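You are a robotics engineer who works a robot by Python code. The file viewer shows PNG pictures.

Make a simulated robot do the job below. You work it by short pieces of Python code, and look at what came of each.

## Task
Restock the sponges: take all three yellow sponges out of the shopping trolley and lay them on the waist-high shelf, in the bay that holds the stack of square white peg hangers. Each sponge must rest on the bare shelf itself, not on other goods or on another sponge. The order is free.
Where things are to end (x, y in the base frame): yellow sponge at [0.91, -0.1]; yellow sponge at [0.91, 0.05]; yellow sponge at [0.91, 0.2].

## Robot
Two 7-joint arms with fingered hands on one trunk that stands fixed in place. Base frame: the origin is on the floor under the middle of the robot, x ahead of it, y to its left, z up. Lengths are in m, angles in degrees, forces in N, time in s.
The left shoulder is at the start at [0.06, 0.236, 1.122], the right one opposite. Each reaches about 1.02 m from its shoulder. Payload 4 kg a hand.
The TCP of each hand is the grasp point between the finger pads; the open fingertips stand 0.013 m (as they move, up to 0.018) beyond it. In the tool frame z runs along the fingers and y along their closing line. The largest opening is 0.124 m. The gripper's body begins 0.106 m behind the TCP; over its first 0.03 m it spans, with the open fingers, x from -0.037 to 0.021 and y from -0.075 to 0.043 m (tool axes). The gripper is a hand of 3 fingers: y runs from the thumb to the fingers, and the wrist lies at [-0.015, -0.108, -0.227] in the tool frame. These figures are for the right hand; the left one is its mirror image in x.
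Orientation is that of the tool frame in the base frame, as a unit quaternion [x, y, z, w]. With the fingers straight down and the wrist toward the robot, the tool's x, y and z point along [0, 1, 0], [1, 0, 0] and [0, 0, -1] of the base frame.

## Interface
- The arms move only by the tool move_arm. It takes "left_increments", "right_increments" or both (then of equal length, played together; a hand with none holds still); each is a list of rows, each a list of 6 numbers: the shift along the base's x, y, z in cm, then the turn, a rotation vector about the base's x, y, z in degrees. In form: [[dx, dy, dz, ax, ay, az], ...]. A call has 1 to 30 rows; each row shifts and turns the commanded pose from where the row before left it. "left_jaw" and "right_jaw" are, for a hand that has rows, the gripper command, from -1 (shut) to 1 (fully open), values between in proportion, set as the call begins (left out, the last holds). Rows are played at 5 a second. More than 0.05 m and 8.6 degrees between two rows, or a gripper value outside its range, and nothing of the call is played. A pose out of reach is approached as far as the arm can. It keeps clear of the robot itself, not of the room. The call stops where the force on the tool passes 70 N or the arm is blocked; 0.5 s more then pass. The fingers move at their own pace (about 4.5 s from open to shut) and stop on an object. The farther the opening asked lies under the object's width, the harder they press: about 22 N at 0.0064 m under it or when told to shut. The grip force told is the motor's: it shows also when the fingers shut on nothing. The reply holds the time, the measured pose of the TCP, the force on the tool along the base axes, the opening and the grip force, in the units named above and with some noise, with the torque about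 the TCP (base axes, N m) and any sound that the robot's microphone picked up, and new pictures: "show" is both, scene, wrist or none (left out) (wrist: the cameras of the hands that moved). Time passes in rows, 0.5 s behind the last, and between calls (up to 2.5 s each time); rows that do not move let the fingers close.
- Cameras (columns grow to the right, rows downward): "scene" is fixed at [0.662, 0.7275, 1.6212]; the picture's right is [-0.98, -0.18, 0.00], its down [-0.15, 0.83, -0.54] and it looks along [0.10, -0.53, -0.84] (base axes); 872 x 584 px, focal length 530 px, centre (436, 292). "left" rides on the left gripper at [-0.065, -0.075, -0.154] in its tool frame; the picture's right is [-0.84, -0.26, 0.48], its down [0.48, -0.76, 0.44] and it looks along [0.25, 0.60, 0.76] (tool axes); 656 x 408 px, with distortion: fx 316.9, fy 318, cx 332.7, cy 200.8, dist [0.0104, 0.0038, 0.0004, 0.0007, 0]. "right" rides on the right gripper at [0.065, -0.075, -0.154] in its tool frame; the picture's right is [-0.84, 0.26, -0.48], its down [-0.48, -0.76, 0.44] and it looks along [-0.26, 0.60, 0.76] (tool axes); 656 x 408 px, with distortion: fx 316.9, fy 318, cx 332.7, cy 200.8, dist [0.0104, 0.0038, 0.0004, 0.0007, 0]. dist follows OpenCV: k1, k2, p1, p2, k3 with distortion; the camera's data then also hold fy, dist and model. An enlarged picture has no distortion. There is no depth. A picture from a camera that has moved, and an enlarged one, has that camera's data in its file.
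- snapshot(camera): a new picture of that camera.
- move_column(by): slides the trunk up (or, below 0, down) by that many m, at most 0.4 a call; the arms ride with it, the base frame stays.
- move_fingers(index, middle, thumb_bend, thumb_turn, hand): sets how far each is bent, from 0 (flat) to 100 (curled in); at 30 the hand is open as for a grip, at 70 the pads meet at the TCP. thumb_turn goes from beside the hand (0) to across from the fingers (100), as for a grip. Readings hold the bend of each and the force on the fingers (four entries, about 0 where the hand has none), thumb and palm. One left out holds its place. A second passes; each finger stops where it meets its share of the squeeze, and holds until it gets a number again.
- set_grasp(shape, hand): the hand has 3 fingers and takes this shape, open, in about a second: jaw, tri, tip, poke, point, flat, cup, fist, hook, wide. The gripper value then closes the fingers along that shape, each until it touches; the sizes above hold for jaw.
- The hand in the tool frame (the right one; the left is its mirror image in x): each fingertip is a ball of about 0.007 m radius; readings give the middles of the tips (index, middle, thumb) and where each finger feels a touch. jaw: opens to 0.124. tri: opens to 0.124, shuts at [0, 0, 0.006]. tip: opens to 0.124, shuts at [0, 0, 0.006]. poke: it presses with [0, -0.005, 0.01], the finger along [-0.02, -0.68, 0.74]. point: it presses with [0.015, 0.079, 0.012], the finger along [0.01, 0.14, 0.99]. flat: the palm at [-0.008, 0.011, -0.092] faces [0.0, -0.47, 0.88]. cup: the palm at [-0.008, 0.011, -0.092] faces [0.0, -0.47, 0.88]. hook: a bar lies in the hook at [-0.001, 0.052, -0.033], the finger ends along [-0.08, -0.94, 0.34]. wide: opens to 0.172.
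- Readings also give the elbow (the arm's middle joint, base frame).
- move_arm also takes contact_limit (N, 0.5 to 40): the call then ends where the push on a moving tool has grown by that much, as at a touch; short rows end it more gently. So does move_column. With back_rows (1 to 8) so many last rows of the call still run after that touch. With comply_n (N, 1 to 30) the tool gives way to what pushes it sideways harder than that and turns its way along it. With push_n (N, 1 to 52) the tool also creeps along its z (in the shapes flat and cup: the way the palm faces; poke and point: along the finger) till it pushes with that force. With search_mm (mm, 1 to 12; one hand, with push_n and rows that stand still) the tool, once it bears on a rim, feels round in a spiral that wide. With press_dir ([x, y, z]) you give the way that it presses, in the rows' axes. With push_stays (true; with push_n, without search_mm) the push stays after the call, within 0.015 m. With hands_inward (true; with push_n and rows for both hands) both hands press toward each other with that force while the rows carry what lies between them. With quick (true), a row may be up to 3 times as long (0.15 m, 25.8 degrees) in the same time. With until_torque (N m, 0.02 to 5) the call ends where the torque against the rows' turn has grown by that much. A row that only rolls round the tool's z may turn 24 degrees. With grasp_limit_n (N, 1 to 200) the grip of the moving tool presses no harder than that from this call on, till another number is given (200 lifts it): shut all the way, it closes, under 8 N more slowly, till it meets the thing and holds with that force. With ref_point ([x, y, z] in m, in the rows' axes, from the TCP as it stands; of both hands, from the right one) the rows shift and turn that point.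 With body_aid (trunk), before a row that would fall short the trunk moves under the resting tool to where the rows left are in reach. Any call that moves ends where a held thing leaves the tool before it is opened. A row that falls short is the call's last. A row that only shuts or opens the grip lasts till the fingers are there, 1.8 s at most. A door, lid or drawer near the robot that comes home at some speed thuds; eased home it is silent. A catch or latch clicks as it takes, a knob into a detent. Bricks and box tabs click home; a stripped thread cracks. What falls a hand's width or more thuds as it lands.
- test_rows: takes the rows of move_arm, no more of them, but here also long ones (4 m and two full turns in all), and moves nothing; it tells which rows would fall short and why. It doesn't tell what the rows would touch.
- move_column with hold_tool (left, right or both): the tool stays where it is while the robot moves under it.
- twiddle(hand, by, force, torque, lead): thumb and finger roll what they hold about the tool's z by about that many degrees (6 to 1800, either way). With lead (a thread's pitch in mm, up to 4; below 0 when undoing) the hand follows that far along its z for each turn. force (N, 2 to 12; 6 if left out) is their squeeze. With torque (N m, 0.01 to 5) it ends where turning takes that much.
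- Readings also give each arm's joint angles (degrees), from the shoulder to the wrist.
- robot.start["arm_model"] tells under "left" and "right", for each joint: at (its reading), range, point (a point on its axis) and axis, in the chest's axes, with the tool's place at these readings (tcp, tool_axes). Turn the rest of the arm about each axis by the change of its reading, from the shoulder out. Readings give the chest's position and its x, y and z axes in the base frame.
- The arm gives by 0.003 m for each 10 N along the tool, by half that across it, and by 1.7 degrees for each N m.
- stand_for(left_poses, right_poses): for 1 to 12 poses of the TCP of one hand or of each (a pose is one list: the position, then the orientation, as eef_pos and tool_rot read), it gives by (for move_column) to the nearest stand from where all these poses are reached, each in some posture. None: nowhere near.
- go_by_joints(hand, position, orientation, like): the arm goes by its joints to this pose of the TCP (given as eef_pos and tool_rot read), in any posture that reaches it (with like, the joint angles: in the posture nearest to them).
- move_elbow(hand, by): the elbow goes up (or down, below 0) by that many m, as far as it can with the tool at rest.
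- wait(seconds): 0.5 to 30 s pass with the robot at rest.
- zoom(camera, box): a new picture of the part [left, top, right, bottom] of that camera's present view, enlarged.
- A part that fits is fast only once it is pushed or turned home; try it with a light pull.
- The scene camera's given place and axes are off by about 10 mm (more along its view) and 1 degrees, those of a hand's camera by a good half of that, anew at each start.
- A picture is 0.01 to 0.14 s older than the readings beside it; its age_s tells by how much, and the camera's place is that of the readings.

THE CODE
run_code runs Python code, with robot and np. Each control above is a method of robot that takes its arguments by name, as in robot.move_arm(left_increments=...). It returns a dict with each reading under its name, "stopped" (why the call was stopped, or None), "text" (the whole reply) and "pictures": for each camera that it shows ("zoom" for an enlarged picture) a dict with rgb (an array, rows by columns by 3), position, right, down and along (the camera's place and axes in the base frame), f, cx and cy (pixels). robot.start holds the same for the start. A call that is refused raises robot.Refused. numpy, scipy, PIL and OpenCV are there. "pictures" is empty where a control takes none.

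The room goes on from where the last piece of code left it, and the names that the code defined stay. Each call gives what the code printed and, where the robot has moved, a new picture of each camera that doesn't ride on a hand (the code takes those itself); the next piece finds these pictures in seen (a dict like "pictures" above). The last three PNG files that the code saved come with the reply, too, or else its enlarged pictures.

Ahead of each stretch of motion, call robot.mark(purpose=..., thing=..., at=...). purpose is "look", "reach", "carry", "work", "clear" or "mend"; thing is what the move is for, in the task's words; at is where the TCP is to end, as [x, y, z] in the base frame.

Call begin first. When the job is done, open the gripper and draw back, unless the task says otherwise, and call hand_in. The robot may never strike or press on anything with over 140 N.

Request:
begin()

```text
The code runs in /workdir/runs/start0.
t: 0.0
left_eef_pos: [0.5656, 0.2738, 0.9897]
left_tool_rot: [0.707, 0.708, -0.001, -0.001]
left_wrist_force: [-0.3, -0.3, -0.2]
left_wrist_torque: [0.0, -0.01, 0.0]
left_finger_gap: 0.1233
left_gripper_force: 0.0
left_shape: jaw
left_bend: [30.0, 30.0, 30.0, 98.0]
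left_finger forces: [0.0, 0.0, 0.0, 0.0, 0.1, 0.0]
left_fingertips: [[-0.0077, 0.0689, 0.0052], [0.0086, 0.0681, 0.0041], [0.0001, -0.0683, 0.0016]]
left_joint angles: [-10.6, 14.5, -14.4, 127.7, -93.7, 11.0, 81.1]
left_elbow: [0.1969, 0.3489, 1.4794]
right_eef_pos: [0.7078, -0.1967, 0.9871]
right_tool_rot: [0.707, 0.708, 0.0, -0.001]
right_wrist_force: [-0.8, 0.8, 0.7]
right_wrist_torque: [-0.01, 0.0, -0.02]
right_finger_gap: 0.1236
right_gripper_force: 0.1
right_shape: jaw
right_bend: [30.0, 30.0, 30.0, 98.0]
right_finger forces: [0.0, 0.1, 0.0, 0.0, 0.1, 0.1]
right_fingertips: [[0.0084, 0.0688, 0.0054], [-0.009, 0.0692, 0.0053], [0.0002, -0.0693, 0.0019]]
right_joint angles: [-32.1, 38.0, -35.9, 101.5, -2.7, 10.0, 5.1]
right_elbow: [0.2987, -0.2189, 1.4398]
trunk travel left (down, up): [-0.485, 0.105]
chest position: [0.0021, 0.0005, 1.1224]
chest axes: [[1.0, 0.0, -0.0021], [0.0, 1.0, -0.0004], [0.0021, 0.0004, 1.0]]
at 0 s; pictures: scene
```

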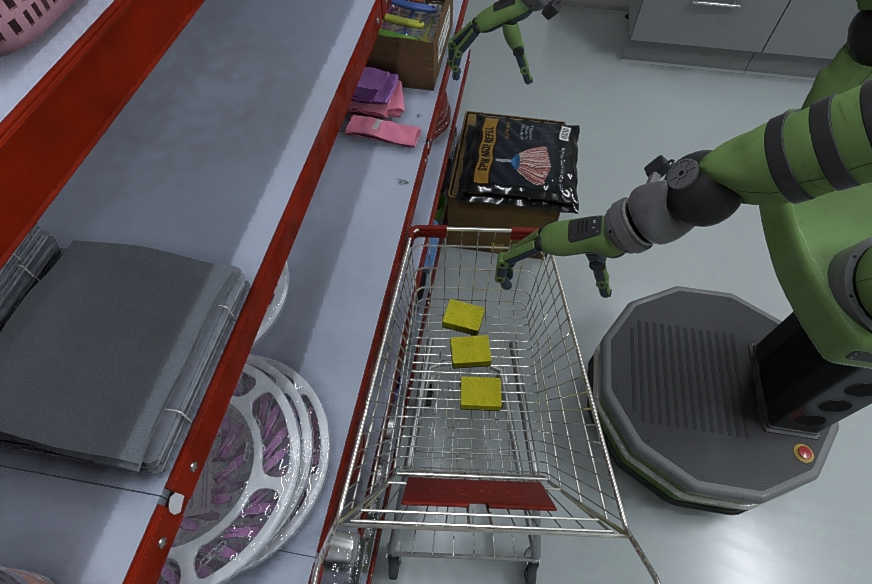

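```python
from PIL import Image
import json
print({k:(v if k not in('pictures','text') else None) for k,v in robot.start.items()})
def save(p,name):
    Image.fromarray(np.asarray(p['rgb']).astype('uint8')).save(name)
P={}
for c in ['scene','left','right']:
    r=robot.snapshot(camera=c)
    p=r['pictures'][c]; P[c]=p
    print(c,{k:v for k,v in p.items() if k!='rgb'})
    save(p,c+'0.png')
```

```text
{'stopped': None, 'text': None, 't': 0.0, 'left_eef_pos': [0.5656, 0.2738, 0.9897], 'left_tool_rot': [0.707, 0.708, -0.001, -0.001], 'left_wrist_force': [-0.3, -0.3, -0.2], 'left_wrist_torque': [0.0, -0.01, 0.0], 'left_finger_gap': 0.1233, 'left_gripper_force': 0.0, 'left_shape': 'jaw', 'left_bend': [30.0, 30.0, 30.0, 98.0], 'left_finger forces': [0.0, 0.0, 0.0, 0.0, 0.1, 0.0], 'left_fingertips': [[-0.0077, 0.0689, 0.0052], [0.0086, 0.0681, 0.0041], [0.0001, -0.0683, 0.0016]], 'left_joint angles': [-10.6, 14.5, -14.4, 127.7, -93.7, 11.0, 81.1], 'left_elbow': [0.1969, 0.3489, 1.4794], 'right_eef_pos': [0.7078, -0.1967, 0.9871], 'right_tool_rot': [0.707, 0.708, 0.0, -0.001], 'right_wrist_force': [-0.8, 0.8, 0.7], 'right_wrist_torque': [-0.01, 0.0, -0.02], 'right_finger_gap': 0.1236, 'right_gripper_force': 0.1, 'right_shape': 'jaw', 'right_bend': [30.0, 30.0, 30.0, 98.0], 'right_finger forces': [0.0, 0.1, 0.0, 0.0, 0.1, 0.1], 'right_fingertips': [[0.0084, 0.0688, 0.0054], [-0.009, 0.0692, 0.0053], [0.0002, -0.0693, 0.0019]], 'right_joint angles': [-32.1, 38.0, -35.9, 101.5, -2.7, 10.0, 5.1], 'right_elbow': [0.2987, -0.2189, 1.4398], 'trunk travel left (down, up)': [-0.485, 0.105], 'chest position': [0.0021, 0.0005, 1.1224], 'chest axes': [[1.0, 0.0, -0.0021], [0.0, 1.0, -0.0004], [0.0021, 0.0004, 1.0]], 'pictures': None, 'arm_model': {'left': {'at': [-10.63, 14.52, -14.4, 127.67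, -93.74, 11.03, 81.05], 'range': [[-129.0, 129.0], [-84.0, 118.0], [-147.0, 147.0], [2.0, 147.0], [-164.0, 164.0], [-115.0, 115.0], [-172.0, 172.0]], 'point': [[0.058, 0.1762, -0.1612], [0.0577, 0.2352, 0.0005], [0.0868, 0.2696, 0.1109], [0.1929, 0.3491, 0.3587], [0.2971, 0.3353, 0.2907], [0.4528, 0.2876, 0.0977], [0.4951, 0.2876, 0.0419]], 'axis': [[-0.0019, 0.3426, 0.9395], [0.1851, 0.9234, -0.3363], [-0.2445, -0.2882, -0.9258], [-0.0573, 0.9574, -0.2829], [-0.6167, 0.1888, 0.7642], [0.7872, 0.1553, 0.5969], [-0.6042, -0.0002, 0.7969]], 'slides': [False, False, False, False, False, False, False], 'tcp': [0.5611, 0.2725, -0.1288], 'tool_axes': [[0.0001, 1.0, 0.0003], [1.0, -0.0001, 0.003], [0.003, 0.0003, -1.0]]}, 'right': {'at': [-32.13, 38.0, -35.91, 101.51, -2.65, 9.97, 5.1], 'range': [[-129.0, 129.0], [-84.0, 118.0], [-147.0, 147.0], [2.0, 147.0], [-164.0, 164.0], [-115.0, 115.0], [-172.0, 172.0]], 'point': [[0.058, -0.1769, -0.1613], [0.0577, -0.236, 0.0003], [0.1197, -0.2316, 0.1021], [0.2978, -0.2204, 0.3193], [0.4115, -0.2169, 0.2672], [0.5966, -0.213, 0.0953], [0.6389, -0.213, 0.0395]], 'axis': [[0.0019, 0.3432, -0.9393], [-0.5324, 0.7954, 0.2896], [0.5196, 0.037, 0.8536], [-0.0392, 0.999, -0.0194], [0.7327, 0.0155, -0.6804], [-0.0706, 0.9961, -0.0533], [0.6043, 0.0002, -0.7967]], 'slides': [False, False, False, False, False, False, False], 'tcp': [0.7049, -0.1978, -0.1311], 'tool_axes': [[0.0002, 1.0, 0.0004], [1.0, -0.0002, 0.0032], [0.0032, 0.0004, -1.0]]}}}
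scene {'position': array([0.662 , 0.7275, 1.6212]), 'right': array([-0.9845, -0.1755,  0.    ]), 'down': array([-0.1474,  0.8268, -0.5428]), 'along': array([ 0.0953, -0.5344, -0.8399]), 'f': 529.8, 'cx': 436.0, 'cy': 292.0, 'age_s': 0.026}
left {'position': array([0.4901, 0.2092, 1.1442]), 'right': array([-0.2567, -0.8373, -0.4827]), 'down': array([-0.7607,  0.4831, -0.4336]), 'along': array([ 0.5963,  0.2559, -0.7609]), 'f': 316.9, 'cx': 332.7, 'cy': 200.8, 'fy': 318.0, 'dist': array([0.0104, 0.0038, 0.0004, 0.0007, 0.    ]), 'model': 'radial', 'age_s': 0.026}
right {'position': array([ 0.6343, -0.1329,  1.1406]), 'right': array([ 0.2562, -0.8374,  0.4828]), 'down': array([-0.7611, -0.4827, -0.4333]), 'along': array([ 0.5959, -0.2565, -0.761 ]), 'f': 316.9, 'cx': 332.7, 'cy': 200.8, 'fy': 318.0, 'dist': array([0.0104, 0.0038, 0.0004, 0.0007, 0.    ]), 'model': 'radial', 'age_s': 0.021}
at 0 s; pictures: scene0.png, left0.png, right0.png
```

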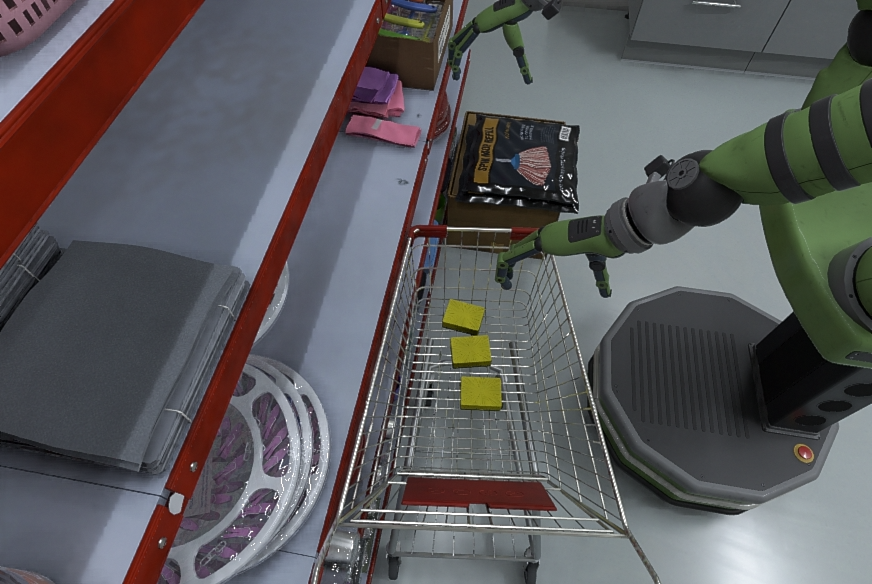

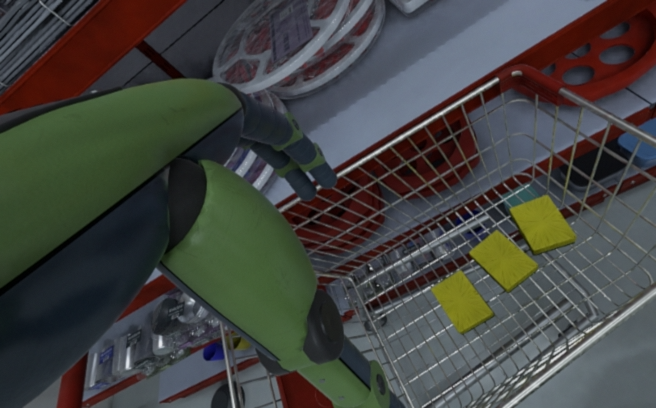

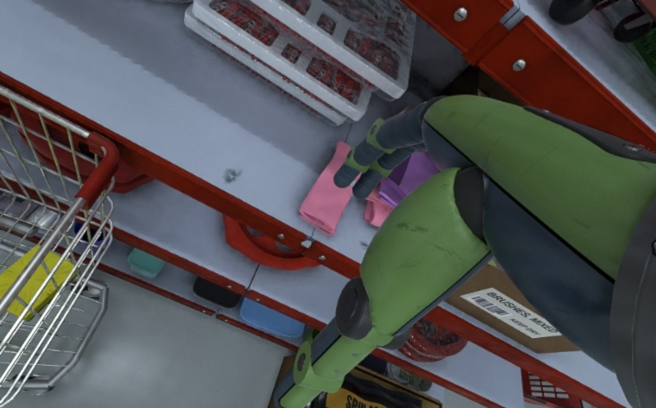

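```python
import cv2
def Z(cam,box,name):
    r=robot.zoom(camera=cam,box=box)
    p=r['pictures']['zoom']; save(p,name); print(name,p['rgb'].shape,{k:v for k,v in p.items() if k!='rgb'}); return p
zs=Z('scene',[400,270,580,430],'zs.png')
zl=Z('left',[410,170,610,350],'zl.png')
zr=Z('right',[0,200,160,360],'zr.png')
```

```text
zs.png (584, 872, 3) {'position': array([0.662 , 0.7275, 1.6212]), 'right': array([-0.9845, -0.1755,  0.    ]), 'down': array([-0.1474,  0.8268, -0.5428]), 'along': array([ 0.0953, -0.5344, -0.8399]), 'f': 1933.7, 'cx': 238.9, 'cy': 80.3, 'age_s': 0.026}
zl.png (412, 656, 3) {'position': array([0.4901, 0.2092, 1.1442]), 'right': array([-0.2567, -0.8373, -0.4827]), 'down': array([-0.7607,  0.4831, -0.4336]), 'along': array([ 0.5963,  0.2559, -0.7609]), 'f': 729.7, 'cx': -76.3, 'cy': 70.6, 'age_s': 0.026}
zr.png (412, 656, 3) {'position': array([ 0.6343, -0.1329,  1.1406]), 'right': array([ 0.2562, -0.8374,  0.4828]), 'down': array([-0.7611, -0.4827, -0.4333]), 'along': array([ 0.5959, -0.2565, -0.761 ]), 'f': 823.2, 'cx': 853.3, 'cy': 2.2, 'age_s': 0.021}
at 0 s; pictures: zs.png, zl.png, zr.png
```

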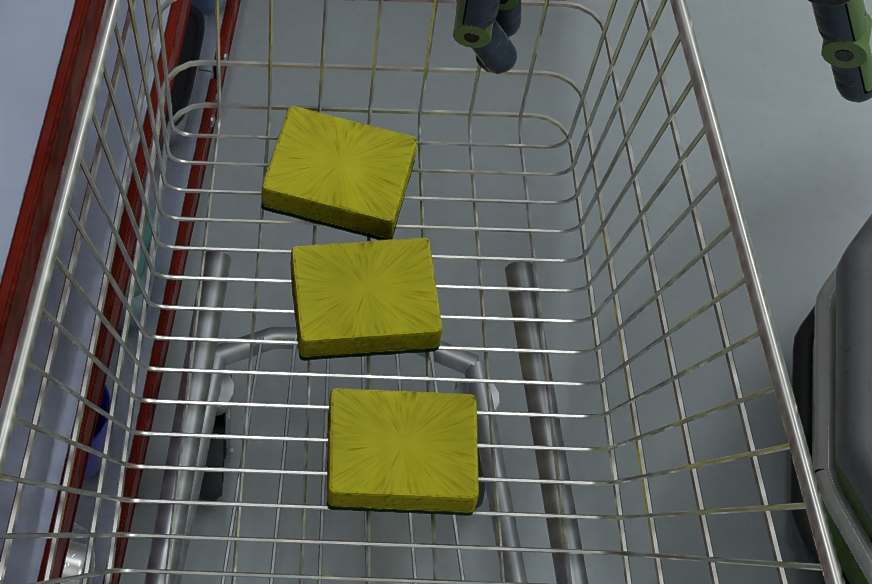

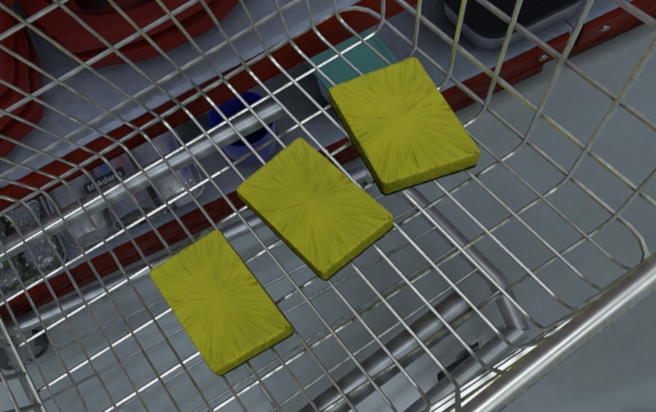

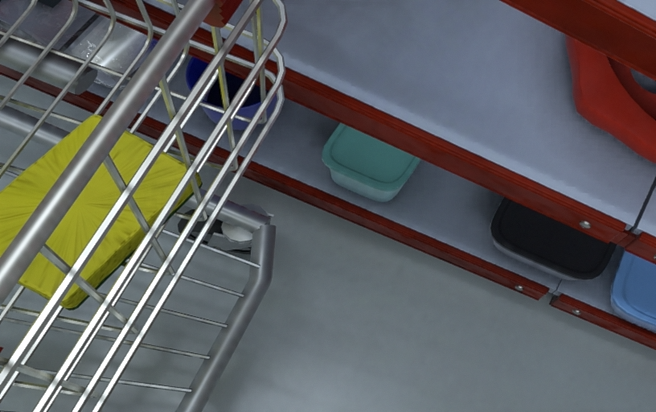

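```python
def ray(p,u,v):
    fx=p['f']; fy=p.get('fy',fx)
    if 'dist' in p:
        K=np.array([[fx,0,p['cx']],[0,fy,p['cy']],[0,0,1.]])
        x,y=cv2.undistortPoints(np.array([[[u,v]]],float),K,np.array(p['dist'],float))[0,0]
    else:
        x=(u-p['cx'])/fx; y=(v-p['cy'])/fy
    d=np.array(p['along'])+x*np.array(p['right'])+y*np.array(p['down'])
    return np.array(p['position'],float), d/np.linalg.norm(d)
def tri(*obs):
    A=np.zeros((3,3)); b=np.zeros(3); rs=[ray(*o) for o in obs]
    for o,d in rs:
        M=np.eye(3)-np.outer(d,d); A+=M; b+=M@o
    X=np.linalg.solve(A,b)
    return X,[float(np.linalg.norm(np.cross(X-o,d))) for o,d in rs]
def onz(p,u,v,z):
    o,d=ray(p,u,v); return o+d*(z-o[2])/d[2]
def onx(p,u,v,x):
    o,d=ray(p,u,v); return o+d*(x-o[0])/d[0]
def proj(p,X):
    q=np.array(X)-p['position']; z=q@p['along']; x=q@p['right']/z; y=q@p['down']/z
    if 'dist' in p:
        k1,k2,p1,p2,k3=p['dist']; r2=x*x+y*y; s=1+k1*r2+k2*r2*r2
        x,y=x*s+2*p1*x*y+p2*(r2+2*x*x), y*s+p1*(r2+2*y*y)+2*p2*x*y
    return np.array([p['cx']+p['f']*x, p['cy']+p.get('fy',p['f'])*y])
np.set_printoptions(precision=4,suppress=True)
# top corners: (x+,y-),(x-,y-),(x-,y+),(x+,y+)
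S={'A':[(331,389),(477,394),(477,497),(328,493)],'B':[(291,247),(429,238),(441,331),(298,341)],'C':[(290,106),(417,138),(392,221),(262,188)]}
L={'A':[(217,228),(291,326),(217,367),(150,270)],'B':[(300,138),(392,215),(325,271),(238,189)],'C':[(414,57),(479,150),(385,182),(330,88)]}
for k in S:
    pts=[]
    for a,b in zip(S[k],L[k]):
        X,e=tri((zs,*a),(zl,*b)); pts.append(X); print(k,X,np.round(e,4))
    pts=np.array(pts); print(' centre',pts.mean(0),[round(float(np.linalg.norm(pts[i]-pts[(i+1)%4])),4) for i in range(4)])
z1=Z('scene',[380,200,600,330],'z1.png')
z2=Z('left',[440,30,656,170],'z2.png')
z3=Z('right',[0,90,240,260],'z3.png')
```

```text
A [0.6939 0.2248 0.4898] [0.0018 0.0018]
A [0.6026 0.2119 0.4888] [0.0016 0.0016]
A [0.5955 0.2775 0.4842] [0.0022 0.0022]
A [0.6856 0.292  0.4868] [0.0019 0.0019]
 centre [0.6444 0.2516 0.4874] [0.0922, 0.0662, 0.0913, 0.0678]
B [0.7349 0.1281 0.4875] [0.0016 0.0016]
B [0.6469 0.1055 0.489 ] [0.0028 0.0028]
B [0.6304 0.1687 0.4823] [0.0022 0.0022]
B [0.7194 0.1931 0.4835] [0.0012 0.0012]
 centre [0.6829 0.1489 0.4856] [0.0909, 0.0657, 0.0923, 0.0669]
C [0.7539 0.0196 0.4897] [0.0029 0.0029]
C [0.6649 0.028  0.4872] [0.0036 0.0036]
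C [0.6728 0.0947 0.4849] [0.0028 0.0028]
C [0.7624 0.0857 0.4872] [0.0031 0.0031]
 centre [0.7135 0.057  0.4873] [0.0894, 0.0672, 0.0901, 0.0668]
z1.png (584, 872, 3) {'position': array([0.662 , 0.7275, 1.6212]), 'right': array([-0.9845, -0.1755,  0.    ]), 'down': array([-0.1474,  0.8268, -0.5428]), 'along': array([ 0.0953, -0.5344, -0.8399]), 'f': 2099.9, 'cx': 222.0, 'cy': 399.0, 'age_s': 0.026}
z2.png (412, 656, 3) {'position': array([0.4901, 0.2092, 1.1442]), 'right': array([-0.2567, -0.8373, -0.4827]), 'down': array([-0.7607,  0.4831, -0.4336]), 'along': array([ 0.5963,  0.2559, -0.7609]), 'f': 937.5, 'cx': -300.4, 'cy': 501.3, 'age_s': 0.026}
z3.png (412, 656, 3) {'position': array([ 0.6343, -0.1329,  1.1406]), 'right': array([ 0.2562, -0.8374,  0.4828]), 'down': array([-0.7611, -0.4827, -0.4333]), 'along': array([ 0.5959, -0.2565, -0.761 ]), 'f': 770.7, 'cx': 798.8, 'cy': 268.2, 'age_s': 0.021}
at 0 s; pictures: z1.png, z2.png, z3.png
```

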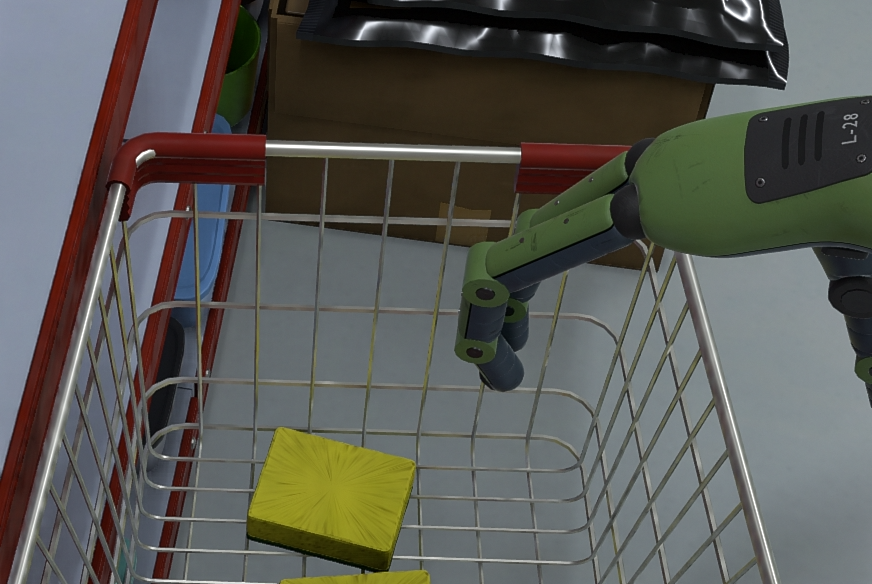

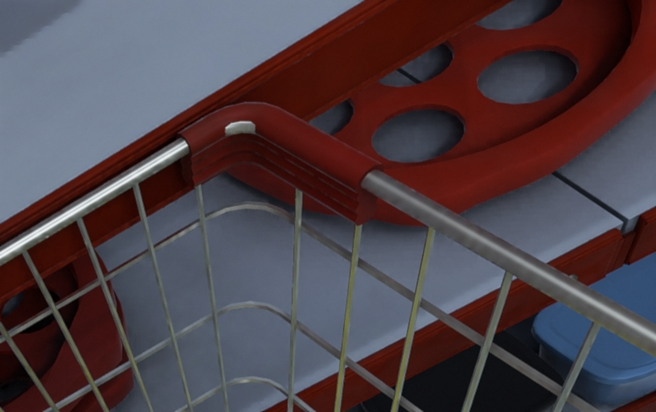

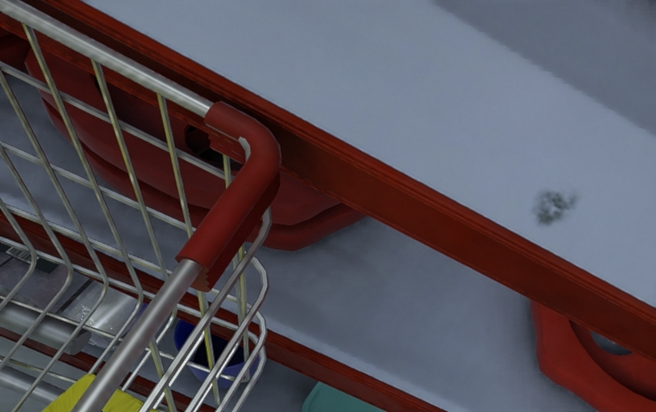

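```python
print(tri((z1,266,149),(z2,370,180),(z3,190,266)))
print(tri((z1,118,186),(z2,186,147),(z3,210,110)))
print(tri((z2,370,180),(z3,190,266)),tri((z2,186,147),(z3,210,110)))
print('smudge',tri((P['scene'],403,182),(z3,553,207)))
z4=Z('scene',[300,40,480,220],'z4.png')
z5=Z('right',[200,100,440,280],'z5.png')
z6=Z('right',[400,0,656,160],'z6.png')
```

```text
(array([0.7676, 0.0051, 0.7488]), [0.0050035824843310565, 0.005210034304558504, 0.0027202421546786435])
(array([0.8399, 0.0459, 0.75  ]), [0.004016566262682162, 0.004604152526584083, 0.003158168637846384])
(array([0.7657, 0.0032, 0.7557]), [0.002076477834357962, 0.0020764778343579705]) (array([0.8372, 0.0439, 0.7559]), [0.002535428154778894, 0.002535428154778817])
smudge (array([ 0.8892, -0.1104,  0.7464]), [0.002089888802709898, 0.0020898888027098823])
z4.png (584, 872, 3) {'position': array([0.662 , 0.7275, 1.6212]), 'right': array([-0.9845, -0.1755,  0.    ]), 'down': array([-0.1474,  0.8268, -0.5428]), 'along': array([ 0.0953, -0.5344, -0.8399]), 'f': 1718.8, 'cx': 585.2, 'cy': 817.6, 'age_s': 0.026}
z5.png (412, 656, 3) {'position': array([ 0.6343, -0.1329,  1.1406]), 'right': array([ 0.2562, -0.8374,  0.4828]), 'down': array([-0.7611, -0.4827, -0.4333]), 'along': array([ 0.5959, -0.2565, -0.761 ]), 'f': 727.8, 'cx': 357.1, 'cy': 230.5, 'age_s': 0.021}
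z6.png (412, 656, 3) {'position': array([ 0.6343, -0.1329,  1.1406]), 'right': array([ 0.2562, -0.8374,  0.4828]), 'down': array([-0.7611, -0.4827, -0.4333]), 'along': array([ 0.5959, -0.2565, -0.761 ]), 'f': 820.7, 'cx': -170.4, 'cy': 515.5, 'age_s': 0.021}
at 0 s; pictures: z4.png, z5.png, z6.png
```

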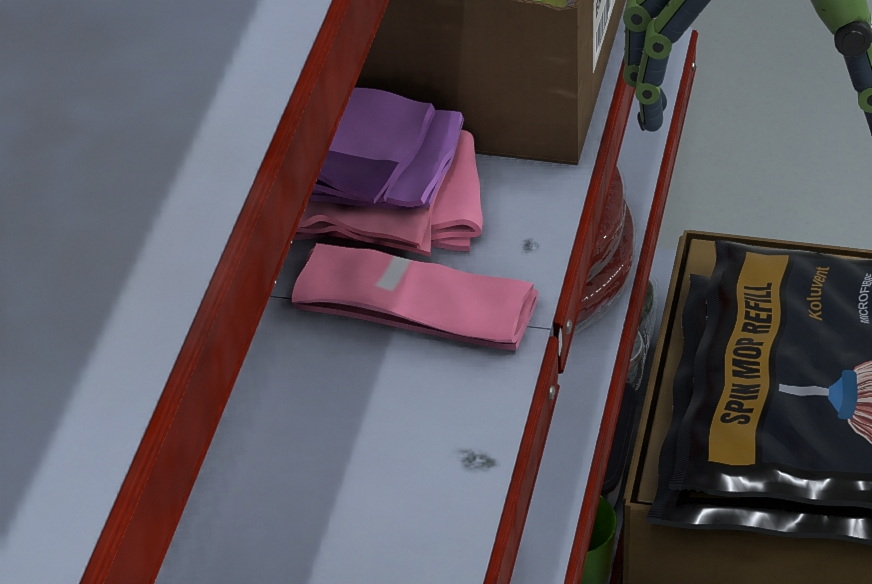

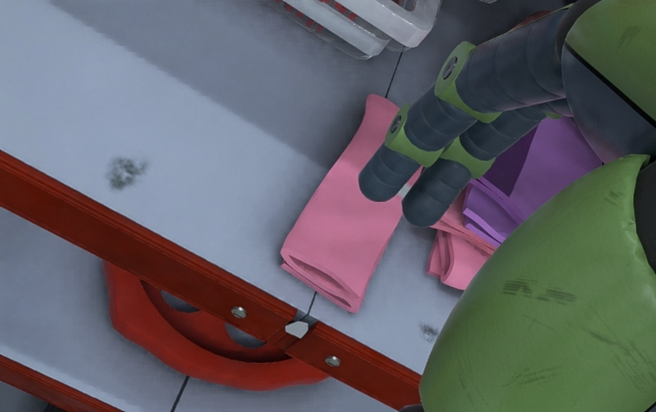

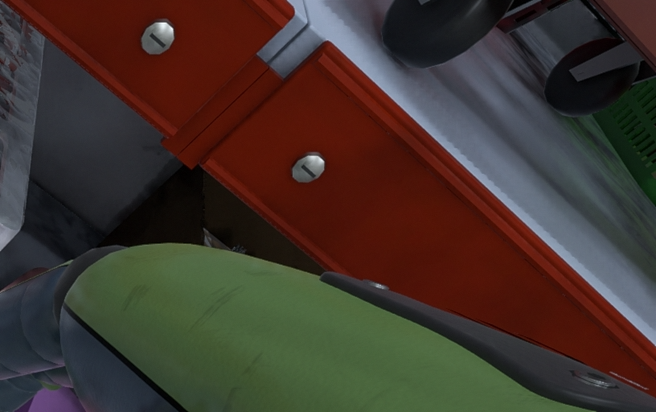

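```python
def plane(p,a,b):
    o,d1=ray(p,*a); _,d2=ray(p,*b); n=np.cross(d1,d2); n/=np.linalg.norm(n); return n,n@o
def line_at_y(pls,ys):
    out=[]
    for y in ys:
        A=np.array([[n[0],n[2]] for n,c in pls]); b=np.array([c-n[1]*y for n,c in pls])
        x=np.linalg.lstsq(A,b,rcond=None)[0]; out.append([x[0],y,x[1]])
    return np.array(out)
print('upper bottom edge',line_at_y([plane(z4,(389,0),(155,584)),plane(z6,(20,22),(325,272))],[-.3,-.1,.2]))
print('upper top edge',line_at_y([plane(z4,(331,0),(80,584)),plane(z6,(328,42),(656,345))],[-.3,-.1,.2]))
print('target shelf lip',line_at_y([plane(z4,(549,338),(484,584)),plane(z5,(0,150),(297,310))],[-.3,-.1,.2]))
print('smudge',tri((z4,478,460),(z5,125,172)),tri((z4,530,245),(z5,428,331)))
print('seam',tri((z4,551,329),(z5,309,314)), 'screws',tri((z4,552,392),(z5,238,312)),tri((z4,568,326),(z5,333,362)))
sc=P['scene']
for uv in [(413,235),(375,385),(340,520),(548,240),(585,380),(625,528)]:
    print(uv,onz(sc,*uv,0.755),onz(sc,*uv,0.80))
z7=Z('scene',[300,380,660,584],'z7.png')
z8=Z('left',[180,0,480,190],'z8.png')
z9=Z('right',[120,0,440,200],'z9.png')
```

```text
upper bottom edge [[ 0.9439 -0.3     1.0325]
 [ 0.9422 -0.1     1.0332]
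 [ 0.9396  0.2     1.0342]]
upper top edge [[ 0.9516 -0.3     1.0826]
 [ 0.9498 -0.1     1.0828]
 [ 0.9471  0.2     1.0831]]
target shelf lip [[ 0.8621 -0.3     0.7469]
 [ 0.8587 -0.1     0.7555]
 [ 0.8535  0.2     0.7683]]
smudge (array([ 0.8892, -0.1103,  0.7472]), [0.0020371597841626703, 0.002037159784162372]) (array([ 0.8953, -0.3378,  0.7484]), [0.00030554404207294673, 0.0003055440420729917])
seam (array([ 0.8636, -0.2526,  0.745 ]), [0.001379306318160649, 0.0013793063181607153]) screws (array([ 0.856 , -0.215 ,  0.7183]), [0.0010376110917155433, 0.001037611091715503]) (array([ 0.8571, -0.2895,  0.7163]), [0.00041117270642217647, 0.00041117270642224336])
(413, 235) [0.8326 0.045  0.755 ] [0.8237 0.0805 0.8   ]
(375, 385) [0.8313 0.3857 0.755 ] [0.8225 0.4034 0.8   ]
(340, 520) [0.8317 0.6091 0.755 ] [0.8228 0.6152 0.8   ]
(548, 240) [0.5537 0.0088 0.755 ] [0.5593 0.0462 0.8   ]
(585, 380) [0.4701 0.3117 0.755 ] [0.4801 0.3333 0.8   ]
(625, 528) [0.4045 0.5444 0.755 ] [0.4179 0.5539 0.8   ]
z7.png (584, 872, 3) {'position': array([0.662 , 0.7275, 1.6212]), 'right': array([-0.9845, -0.1755,  0.    ]), 'down': array([-0.1474,  0.8268, -0.5428]), 'along': array([ 0.0953, -0.5344, -0.8399]), 'f': 1283.2, 'cx': 329.4, 'cy': -123.3, 'age_s': 0.026}
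z8.png (412, 656, 3) {'position': array([0.4901, 0.2092, 1.1442]), 'right': array([-0.2567, -0.8373, -0.4827]), 'down': array([-0.7607,  0.4831, -0.4336]), 'along': array([ 0.5963,  0.2559, -0.7609]), 'f': 691.7, 'cx': 334.2, 'cy': 435.1, 'age_s': 0.026}
z9.png (412, 656, 3) {'position': array([ 0.6343, -0.1329,  1.1406]), 'right': array([ 0.2562, -0.8374,  0.4828]), 'down': array([-0.7611, -0.4827, -0.4333]), 'along': array([ 0.5959, -0.2565, -0.761 ]), 'f': 651.8, 'cx': 435.6, 'cy': 411.5, 'age_s': 0.021}
at 0 s; pictures: z7.png, z8.png, z9.png
```

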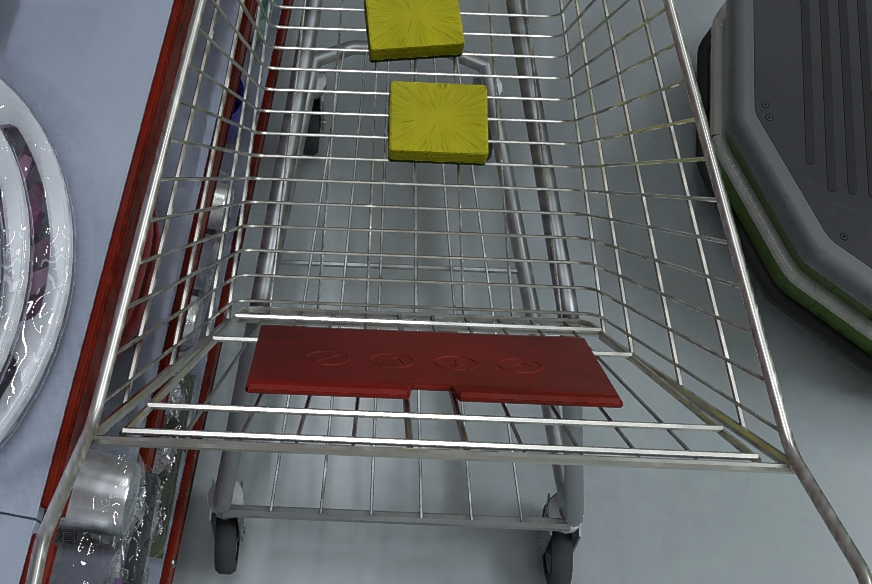

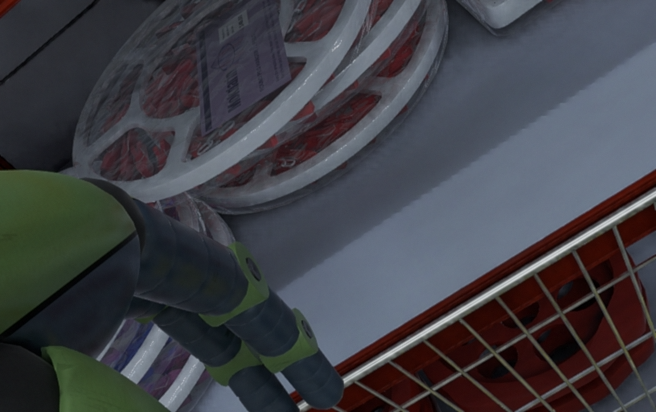

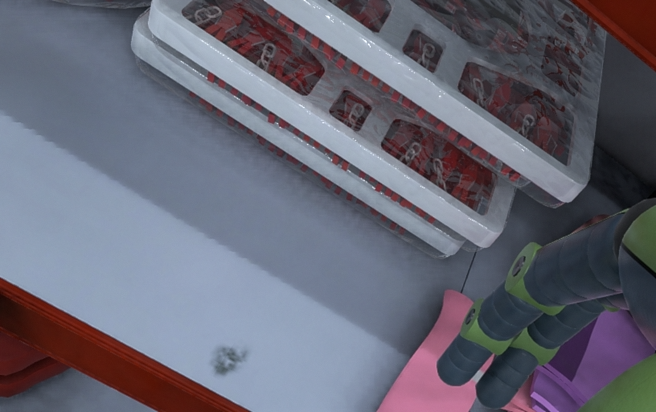

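```python
def projN(p,X):
    q=X-p['position']; z=q@p['along']; x=q@p['right']/z; y=q@p['down']/z
    if 'dist' in p:
        k1,k2,p1,p2,k3=p['dist']; r2=x*x+y*y; s=1+k1*r2+k2*r2*r2
        x,y=x*s+2*p1*x*y+p2*(r2+2*x*x), y*s+p1*(r2+2*y*y)+2*p2*x*y
    u=p['cx']+p['f']*x; v=p['cy']+p.get('fy',p['f'])*y
    u[z<0]=-100
    return u,v
def ortho(p,z,xr,yr,s=1000,marks=()):
    xs=np.arange(xr[1],xr[0],-1/s); ys=np.arange(yr[1],yr[0],-1/s)
    Y,X=np.meshgrid(ys,xs); G=np.stack([X,Y,np.full_like(X,z)],-1)
    u,v=projN(p,G)
    im=cv2.remap(np.ascontiguousarray(p['rgb']).astype('uint8'),u.astype('f4'),v.astype('f4'),cv2.INTER_CUBIC)
    for x in np.arange(np.ceil(xr[0]*10)/10,xr[1],.1):
        r=int((xr[1]-x)*s); cv2.line(im,(0,r),(im.shape[1],r),(0,255,255),1); cv2.putText(im,'%.1f'%x,(2,r-2),0,.4,(255,255,0),1)
    for y in np.arange(np.ceil(yr[0]*10)/10,yr[1],.1):
        c=int((yr[1]-y)*s); cv2.line(im,(c,0),(c,im.shape[0]),(0,255,255),1); cv2.putText(im,'%.1f'%y,(c+2,12),0,.4,(255,255,0),1)
    for m in marks:
        cv2.circle(im,(int((yr[1]-m[1])*s),int((xr[1]-m[0])*s)),5,(255,0,255),2)
    return im
T=[(.91,-.1),(.91,.05),(.91,.2)]
im=np.vstack([ortho(P[c],.747,(.78,1.2),(-.4,.6),marks=T) for c in ['scene','left','right']])
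Image.fromarray(im).save('o1.png')
im=np.vstack([ortho(P[c],.46,(.42,.9),(-.1,.6)) for c in ['scene','left']])
Image.fromarray(im).save('o2.png')
```

```text
at 0 s; pictures: o1.png, o2.png
```

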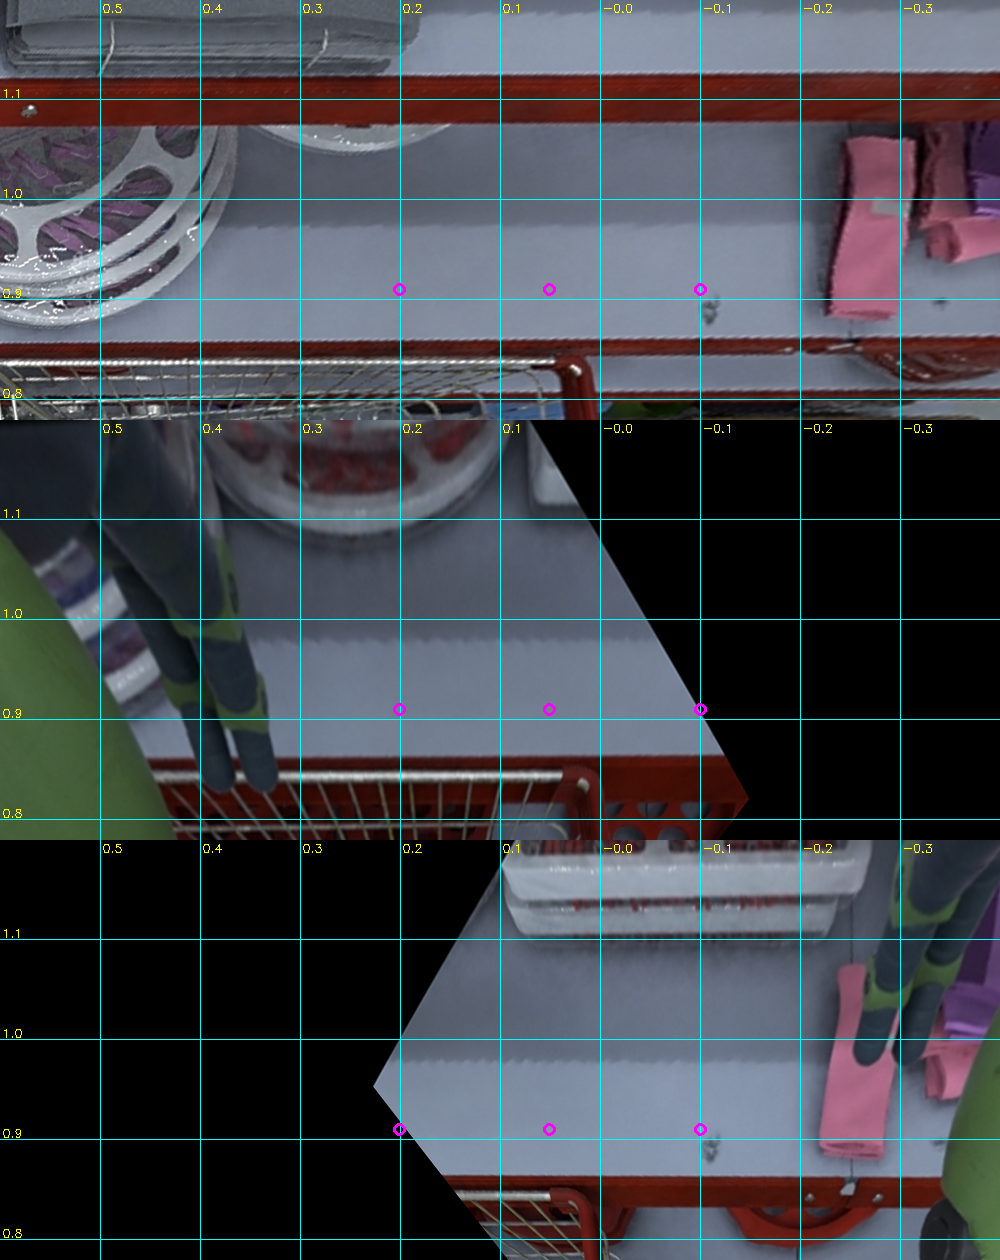

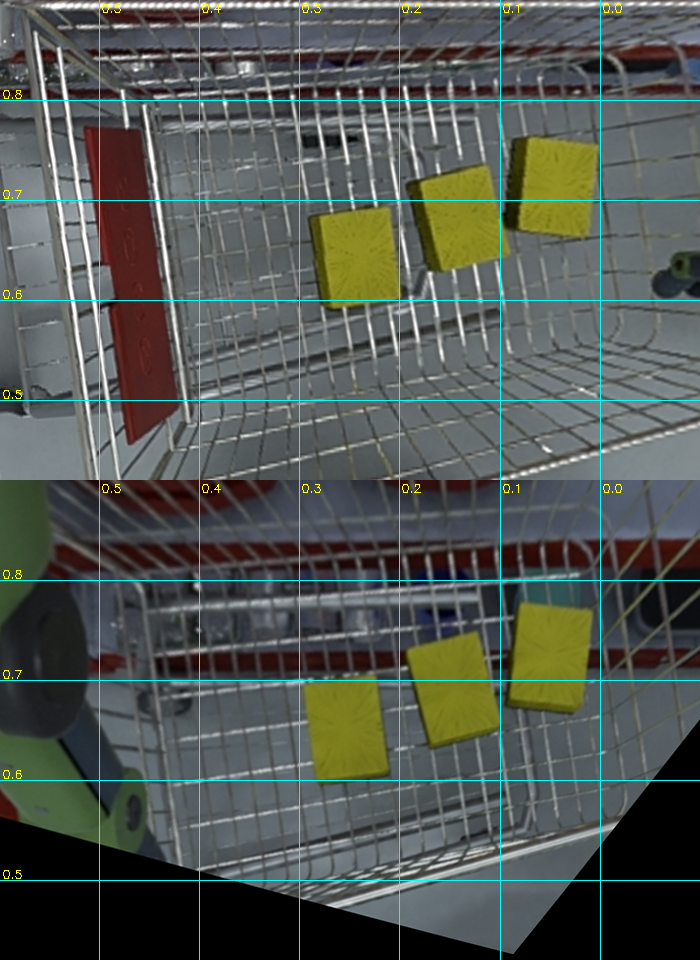

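```python
za=Z('scene',[400,240,550,340],'za.png')
zb=Z('left',[480,130,656,270],'zb.png')
zc=Z('scene',[420,0,570,100],'zc.png')
for h in ['left','right']:
    from scipy.spatial.transform import Rotation as R
    Rm=R.from_quat(robot.start[h+'_tool_rot']); 
    for t in robot.start[h+'_fingertips']:
        X=np.array(robot.start[h+'_eef_pos'])+Rm.apply(t)
        print(h,X,'scene',proj(sc,X),'za',proj(za,X),'zc',proj(zc,X),'zs',proj(zs,X),'own',proj(P[h],X), proj(z8 if h=='left' else z5,X))
```

```text
za.png (584, 872, 3) {'position': array([0.662 , 0.7275, 1.6212]), 'right': array([-0.9845, -0.1755,  0.    ]), 'down': array([-0.1474,  0.8268, -0.5428]), 'along': array([ 0.0953, -0.5344, -0.8399]), 'f': 3079.8, 'cx': 209.3, 'cy': 303.6, 'age_s': 0.026}
zb.png (412, 656, 3) {'position': array([0.4901, 0.2092, 1.1442]), 'right': array([-0.2567, -0.8373, -0.4827]), 'down': array([-0.7607,  0.4831, -0.4336]), 'along': array([ 0.5963,  0.2559, -0.7609]), 'f': 938.1, 'cx': -316.5, 'cy': 208.2, 'age_s': 0.026}
zc.png (584, 872, 3) {'position': array([0.662 , 0.7275, 1.6212]), 'right': array([-0.9845, -0.1755,  0.    ]), 'down': array([-0.1474,  0.8268, -0.5428]), 'along': array([ 0.0953, -0.5344, -0.8399]), 'f': 3079.8, 'cx': 93.0, 'cy': 1697.5, 'age_s': 0.026}
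left [0.6345 0.2662 0.9843] scene [509.4922 270.4738] za [636.5203 178.4651] zc [ 520.2203 1572.3651] zs [507.1369   1.7321] own [321.8569 182.2435] [310.5294 394.7336]
left [0.6337 0.2825 0.9854] scene [509.0061 279.1558] za [633.6943 228.9349] zc [ 517.3943 1622.8349] zs [505.3625  33.4203] own [302.3391 193.8027] [267.9229 419.8763]
left [0.4973 0.2738 0.9883] scene [604.9122 286.9021] za [1191.2097  273.965 ] zc [1074.9097 1667.865 ] zs [855.4072  61.6932] own [376.9817 415.0671] [430.0129 898.0644]
right [ 0.7766 -0.1882  0.9816] scene [460.4613  74.0351] za [ 351.4969 -963.4597] zc [235.1969 430.4403] zs [ 328.1805 -715.243 ] own [341.3431 182.424 ] [376.9472 188.4435]
right [ 0.777  -0.2056  0.9817] scene [461.5785  68.633 ] za [ 357.9911 -994.8628] zc [241.6911 399.0372] zs [ 332.258  -734.9599] own [361.9319 194.1921] [424.2163 215.3772]
right [ 0.6385 -0.1966  0.9853] scene [531.7219  77.4282] za [ 765.7447 -943.7354] zc [649.4447 450.1646] zs [ 588.2724 -702.8588] own [284.9377 422.408 ] [247.8642 734.2608]
at 0 s; pictures: za.png, zb.png, zc.png
```

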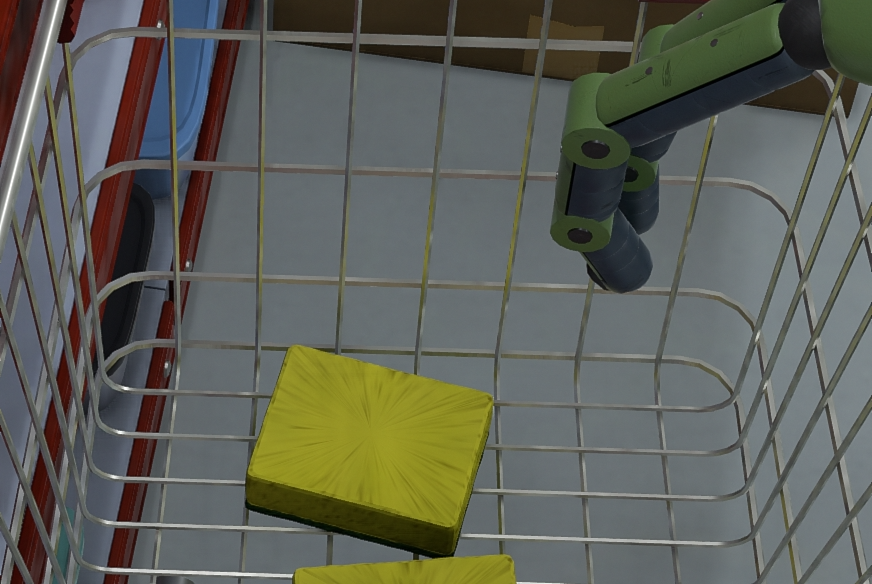

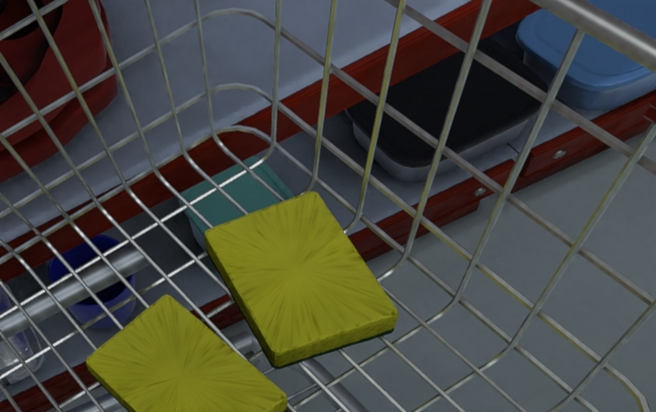

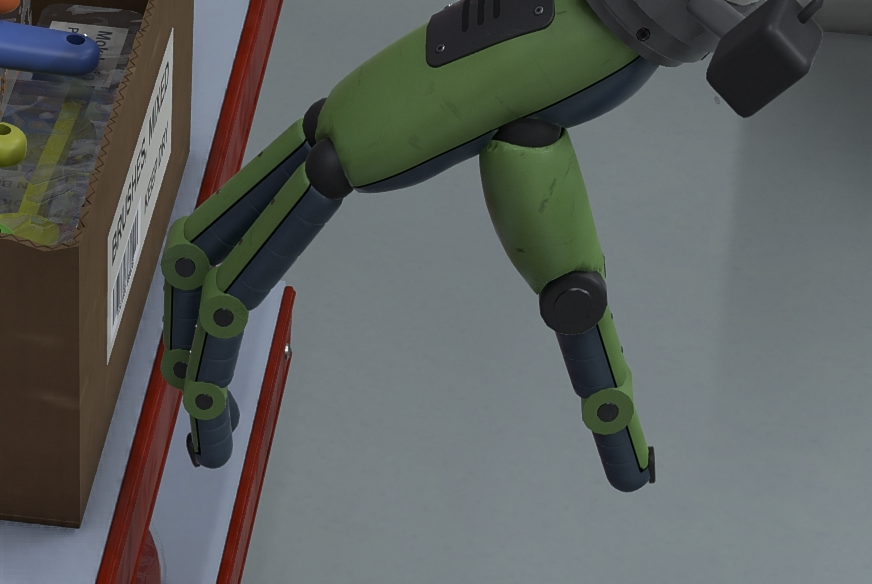

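```python
from scipy.optimize import least_squares
def tips(r,h):
    return np.array(r[h+'_eef_pos'])+R.from_quat(r[h+'_tool_rot']).apply(r[h+'_fingertips'])
tl=tips(robot.start,'left'); tr=tips(robot.start,'right')
known=[('scene',za,(626,266),tl[1]),('scene',za,(635,212),tl[0]),('scene',zs,(853,80),tl[2]),('scene',zc,(214,450),tr[0]),('scene',zc,(222,413),tr[1]),('scene',zc,(628,470),tr[2]),
       ('left',z8,(320,385),tl[0]),('right',z5,(379,180),tr[0]),('right',z5,(424,207),tr[1])]
ties={}
for k in S:
    for i,(a,b) in enumerate(zip(S[k],L[k])): ties[k+str(i)]=[('scene',zs,a),('left',zl,b)]
WA={'12':(174,165),'13':(176,276),'14':(178,343),'22':(261,168),'23':(259,279),'24':(258,346),'31':(357,39),'32':(349,171),'33':(342,282),'34':(338,349),'41':(450,42),'42':(436,174),'43':(424,285),'44':(418,352),'51':(543,44),'52':(524,176),'53':(507,287),'54':(498,354),'63':(590,290),'64':(579,357)}
WB={'12':(278,30),'13':(275,101),'14':(274,143),'22':(328,67),'23':(319,137),'24':(314,178),'31':(402,5),'32':(381,105),'33':(366,175),'34':(358,215),'41':(471,50),'42':(441,148),'43':(418,216),'44':(406,255),'51':(549,100),'52':(505,194),'53':(474,261),'54':(458,299),'63':(535,311),'64':(513,345)}
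for k in WA: ties['w'+k]=[('scene',za,WA[k]),('left',zb,WB[k])]
ties['r1']=[('scene',z1,(266,149)),('left',z2,(370,180)),('right',z3,(190,266))]
ties['r2']=[('scene',z1,(118,186)),('left',z2,(186,147)),('right',z3,(210,110))]
for n,a,b in [('sm1',(478,460),(125,172)),('sm2',(530,245),(428,331)),('seam',(551,329),(309,314)),('sc1',(552,392),(238,312)),('sc2',(568,326),(333,362))]:
    ties[n]=[('scene',z4,a),('right',z5,b)]
def fix(p,c):
    # c: correction in camera axes (shift, rotvec)
    q=dict(p); M=np.array([p['right'],p['down'],p['along']]).T
    q['position']=np.array(p['position'])+M@c[:3]; M2=M@R.from_rotvec(c[3:]).as_matrix()
    q['right'],q['down'],q['along']=M2.T; return q
names=list(ties); X0=np.array([tri(*[(p,*uv) for _,p,uv in ties[n]])[0] for n in names])
ci={'scene':0,'left':1,'right':2}
sig=np.array([[.007,.007,.012,.012,.012,.012],[.004,.004,.005,.007,.007,.007],[.004,.004,.005,.007,.007,.007]])
f0={'scene':530,'left':317,'right':317}
def res(v):
    C=v[:18].reshape(3,6); X=v[18:].reshape(-1,3); out=list((C/sig).ravel())
    for c,p,uv,Xk in known:
        d=np.linalg.norm(Xk-p['position']); out+=list((proj(fix(p,C[ci[c]]),Xk)-uv)/(p['f']*0.0015/d))
    for n,x in zip(names,X):
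        for c,p,uv in ties[n]: out+=list((proj(fix(p,C[ci[c]]),x)-uv)/(0.5*p['f']/f0[c]))
    return np.array(out)
sol=least_squares(res,np.r_[np.zeros(18),X0.ravel()],loss='soft_l1')
CC=sol.x[:18].reshape(3,6); XX=dict(zip(names,sol.x[18:].reshape(-1,3)))
print(CC,np.sqrt(np.mean(sol.fun**2)))
for n in names: print(n,XX[n])
```

```text
[[-0.0055 -0.0082  0.0072  0.0008  0.0104  0.0042]
 [-0.0021  0.0049 -0.0014  0.0089 -0.0025  0.0081]
 [-0.0005  0.0025 -0.006  -0.0018 -0.0008 -0.0079]] 0.39591112123364014
A0 [0.6871 0.2278 0.5195]
A1 [0.5986 0.2166 0.5215]
A2 [0.5928 0.2795 0.5155]
A3 [0.6799 0.2925 0.5158]
B0 [0.7258 0.1344 0.5175]
B1 [0.6403 0.1144 0.5229]
B2 [0.625  0.175  0.5157]
B3 [0.7115 0.197  0.5134]
C0 [0.743  0.0298 0.52  ]
C1 [0.6568 0.0402 0.522 ]
C2 [0.6651 0.1036 0.5181]
C3 [0.7521 0.0931 0.517 ]
w12 [0.7951 0.0175 0.6218]
w13 [0.7943 0.0206 0.5482]
w14 [0.7931 0.0226 0.4985]
w22 [0.7608 0.0123 0.6203]
w23 [0.7599 0.0161 0.5475]
w24 [0.7587 0.0189 0.4991]
w31 [0.7277 0.0037 0.7023]
w32 [0.7262 0.0082 0.6217]
w33 [0.7255 0.0119 0.5478]
w34 [0.7246 0.0144 0.4988]
w41 [ 0.693  -0.0009  0.7019]
w42 [0.692  0.0026 0.6201]
w43 [0.6917 0.0066 0.5462]
w44 [0.6905 0.0095 0.4977]
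w51 [ 0.6582 -0.0059  0.7012]
w52 [ 0.6575 -0.0015  0.6216]
w53 [0.6572 0.0021 0.5463]
w54 [0.6561 0.0046 0.4969]
w63 [ 0.6225 -0.0024  0.5456]
w64 [0.6218 0.0007 0.4982]
r1 [0.7608 0.0049 0.755 ]
r2 [0.832  0.0456 0.757 ]
sm1 [ 0.8787 -0.111   0.7576]
sm2 [ 0.8829 -0.3323  0.7621]
seam [ 0.8528 -0.2501  0.7574]
sc1 [ 0.8453 -0.2135  0.7305]
sc2 [ 0.8458 -0.2859  0.7297]
at 0 s; pictures: none, as the robot has not moved
```

```python
R0=R.from_matrix(np.array([[0,1,0],[1,0,0],[0,0,-1.]]).T)
def ori(yaw,roll=0,tilt=0):
    # yaw: direction of closing line (thumb->fingers); roll>0: wrist leans to the left of it; tilt>0: wrist leans back
    return R.from_euler('z',yaw,degrees=True)*R.from_euler('y',-tilt,degrees=True)*R.from_euler('x',-roll,degrees=True)*R0
def pose(p,o): return [float(v) for v in list(p)+list(o.as_quat())]
WL=np.array([0.015,-0.108,-0.227]); CL=np.array([-0.065,-0.075,-0.154])
plan={'pickC':((.708,.063,.49),ori(-6.5,35)),'placeC':((.91,-.1,.77),ori(5,35)),
      'pickA':((.642,.253,.49),ori(-82,10)),'placeA':((.91,.05,.77),ori(0,10)),
      'pickB':((.68,.152,.49),ori(-76,0)),'placeB':((.91,.2,.77),ori(0,0))}
for k,(p,o) in plan.items():
    w=np.array(p)+o.apply(WL)
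    print(k,'wrist',w,'cam',np.array(p)+o.apply(CL),'horiz',np.hypot(w[0]-.06,w[1]-.236).round(3),robot.stand_for(left_poses=[pose(p,o)])['text'])
print(robot.stand_for(left_poses=[pose(*v) for v in plan.values()]))
```

```text
pickC wrist [0.6168 0.2168 0.6673] cam [0.6375 0.1064 0.6534] horiz 0.557 by: -0.2
placeC wrist [0.79   0.0325 0.9473] cam [ 0.8322 -0.0716  0.9334] horiz 0.758 by: None
pickA wrist [0.6806 0.3675 0.7109] cam [0.5947 0.3221 0.6529] horiz 0.634 by: -0.4
placeA wrist [0.802  0.1042 0.9909] cam [0.835  0.0127 0.9329] horiz 0.754 by: None
pickB wrist [0.6684 0.2604 0.717 ] cam [0.5988 0.209  0.644 ] horiz 0.609 by: -0.3
placeB wrist [0.802 0.215 0.997] cam [0.835 0.135 0.924] horiz 0.742 by: None
{'stopped': None, 'text': 'by: None', 'by': None, 'pictures': {}}
at 0 s; pictures: scene
```

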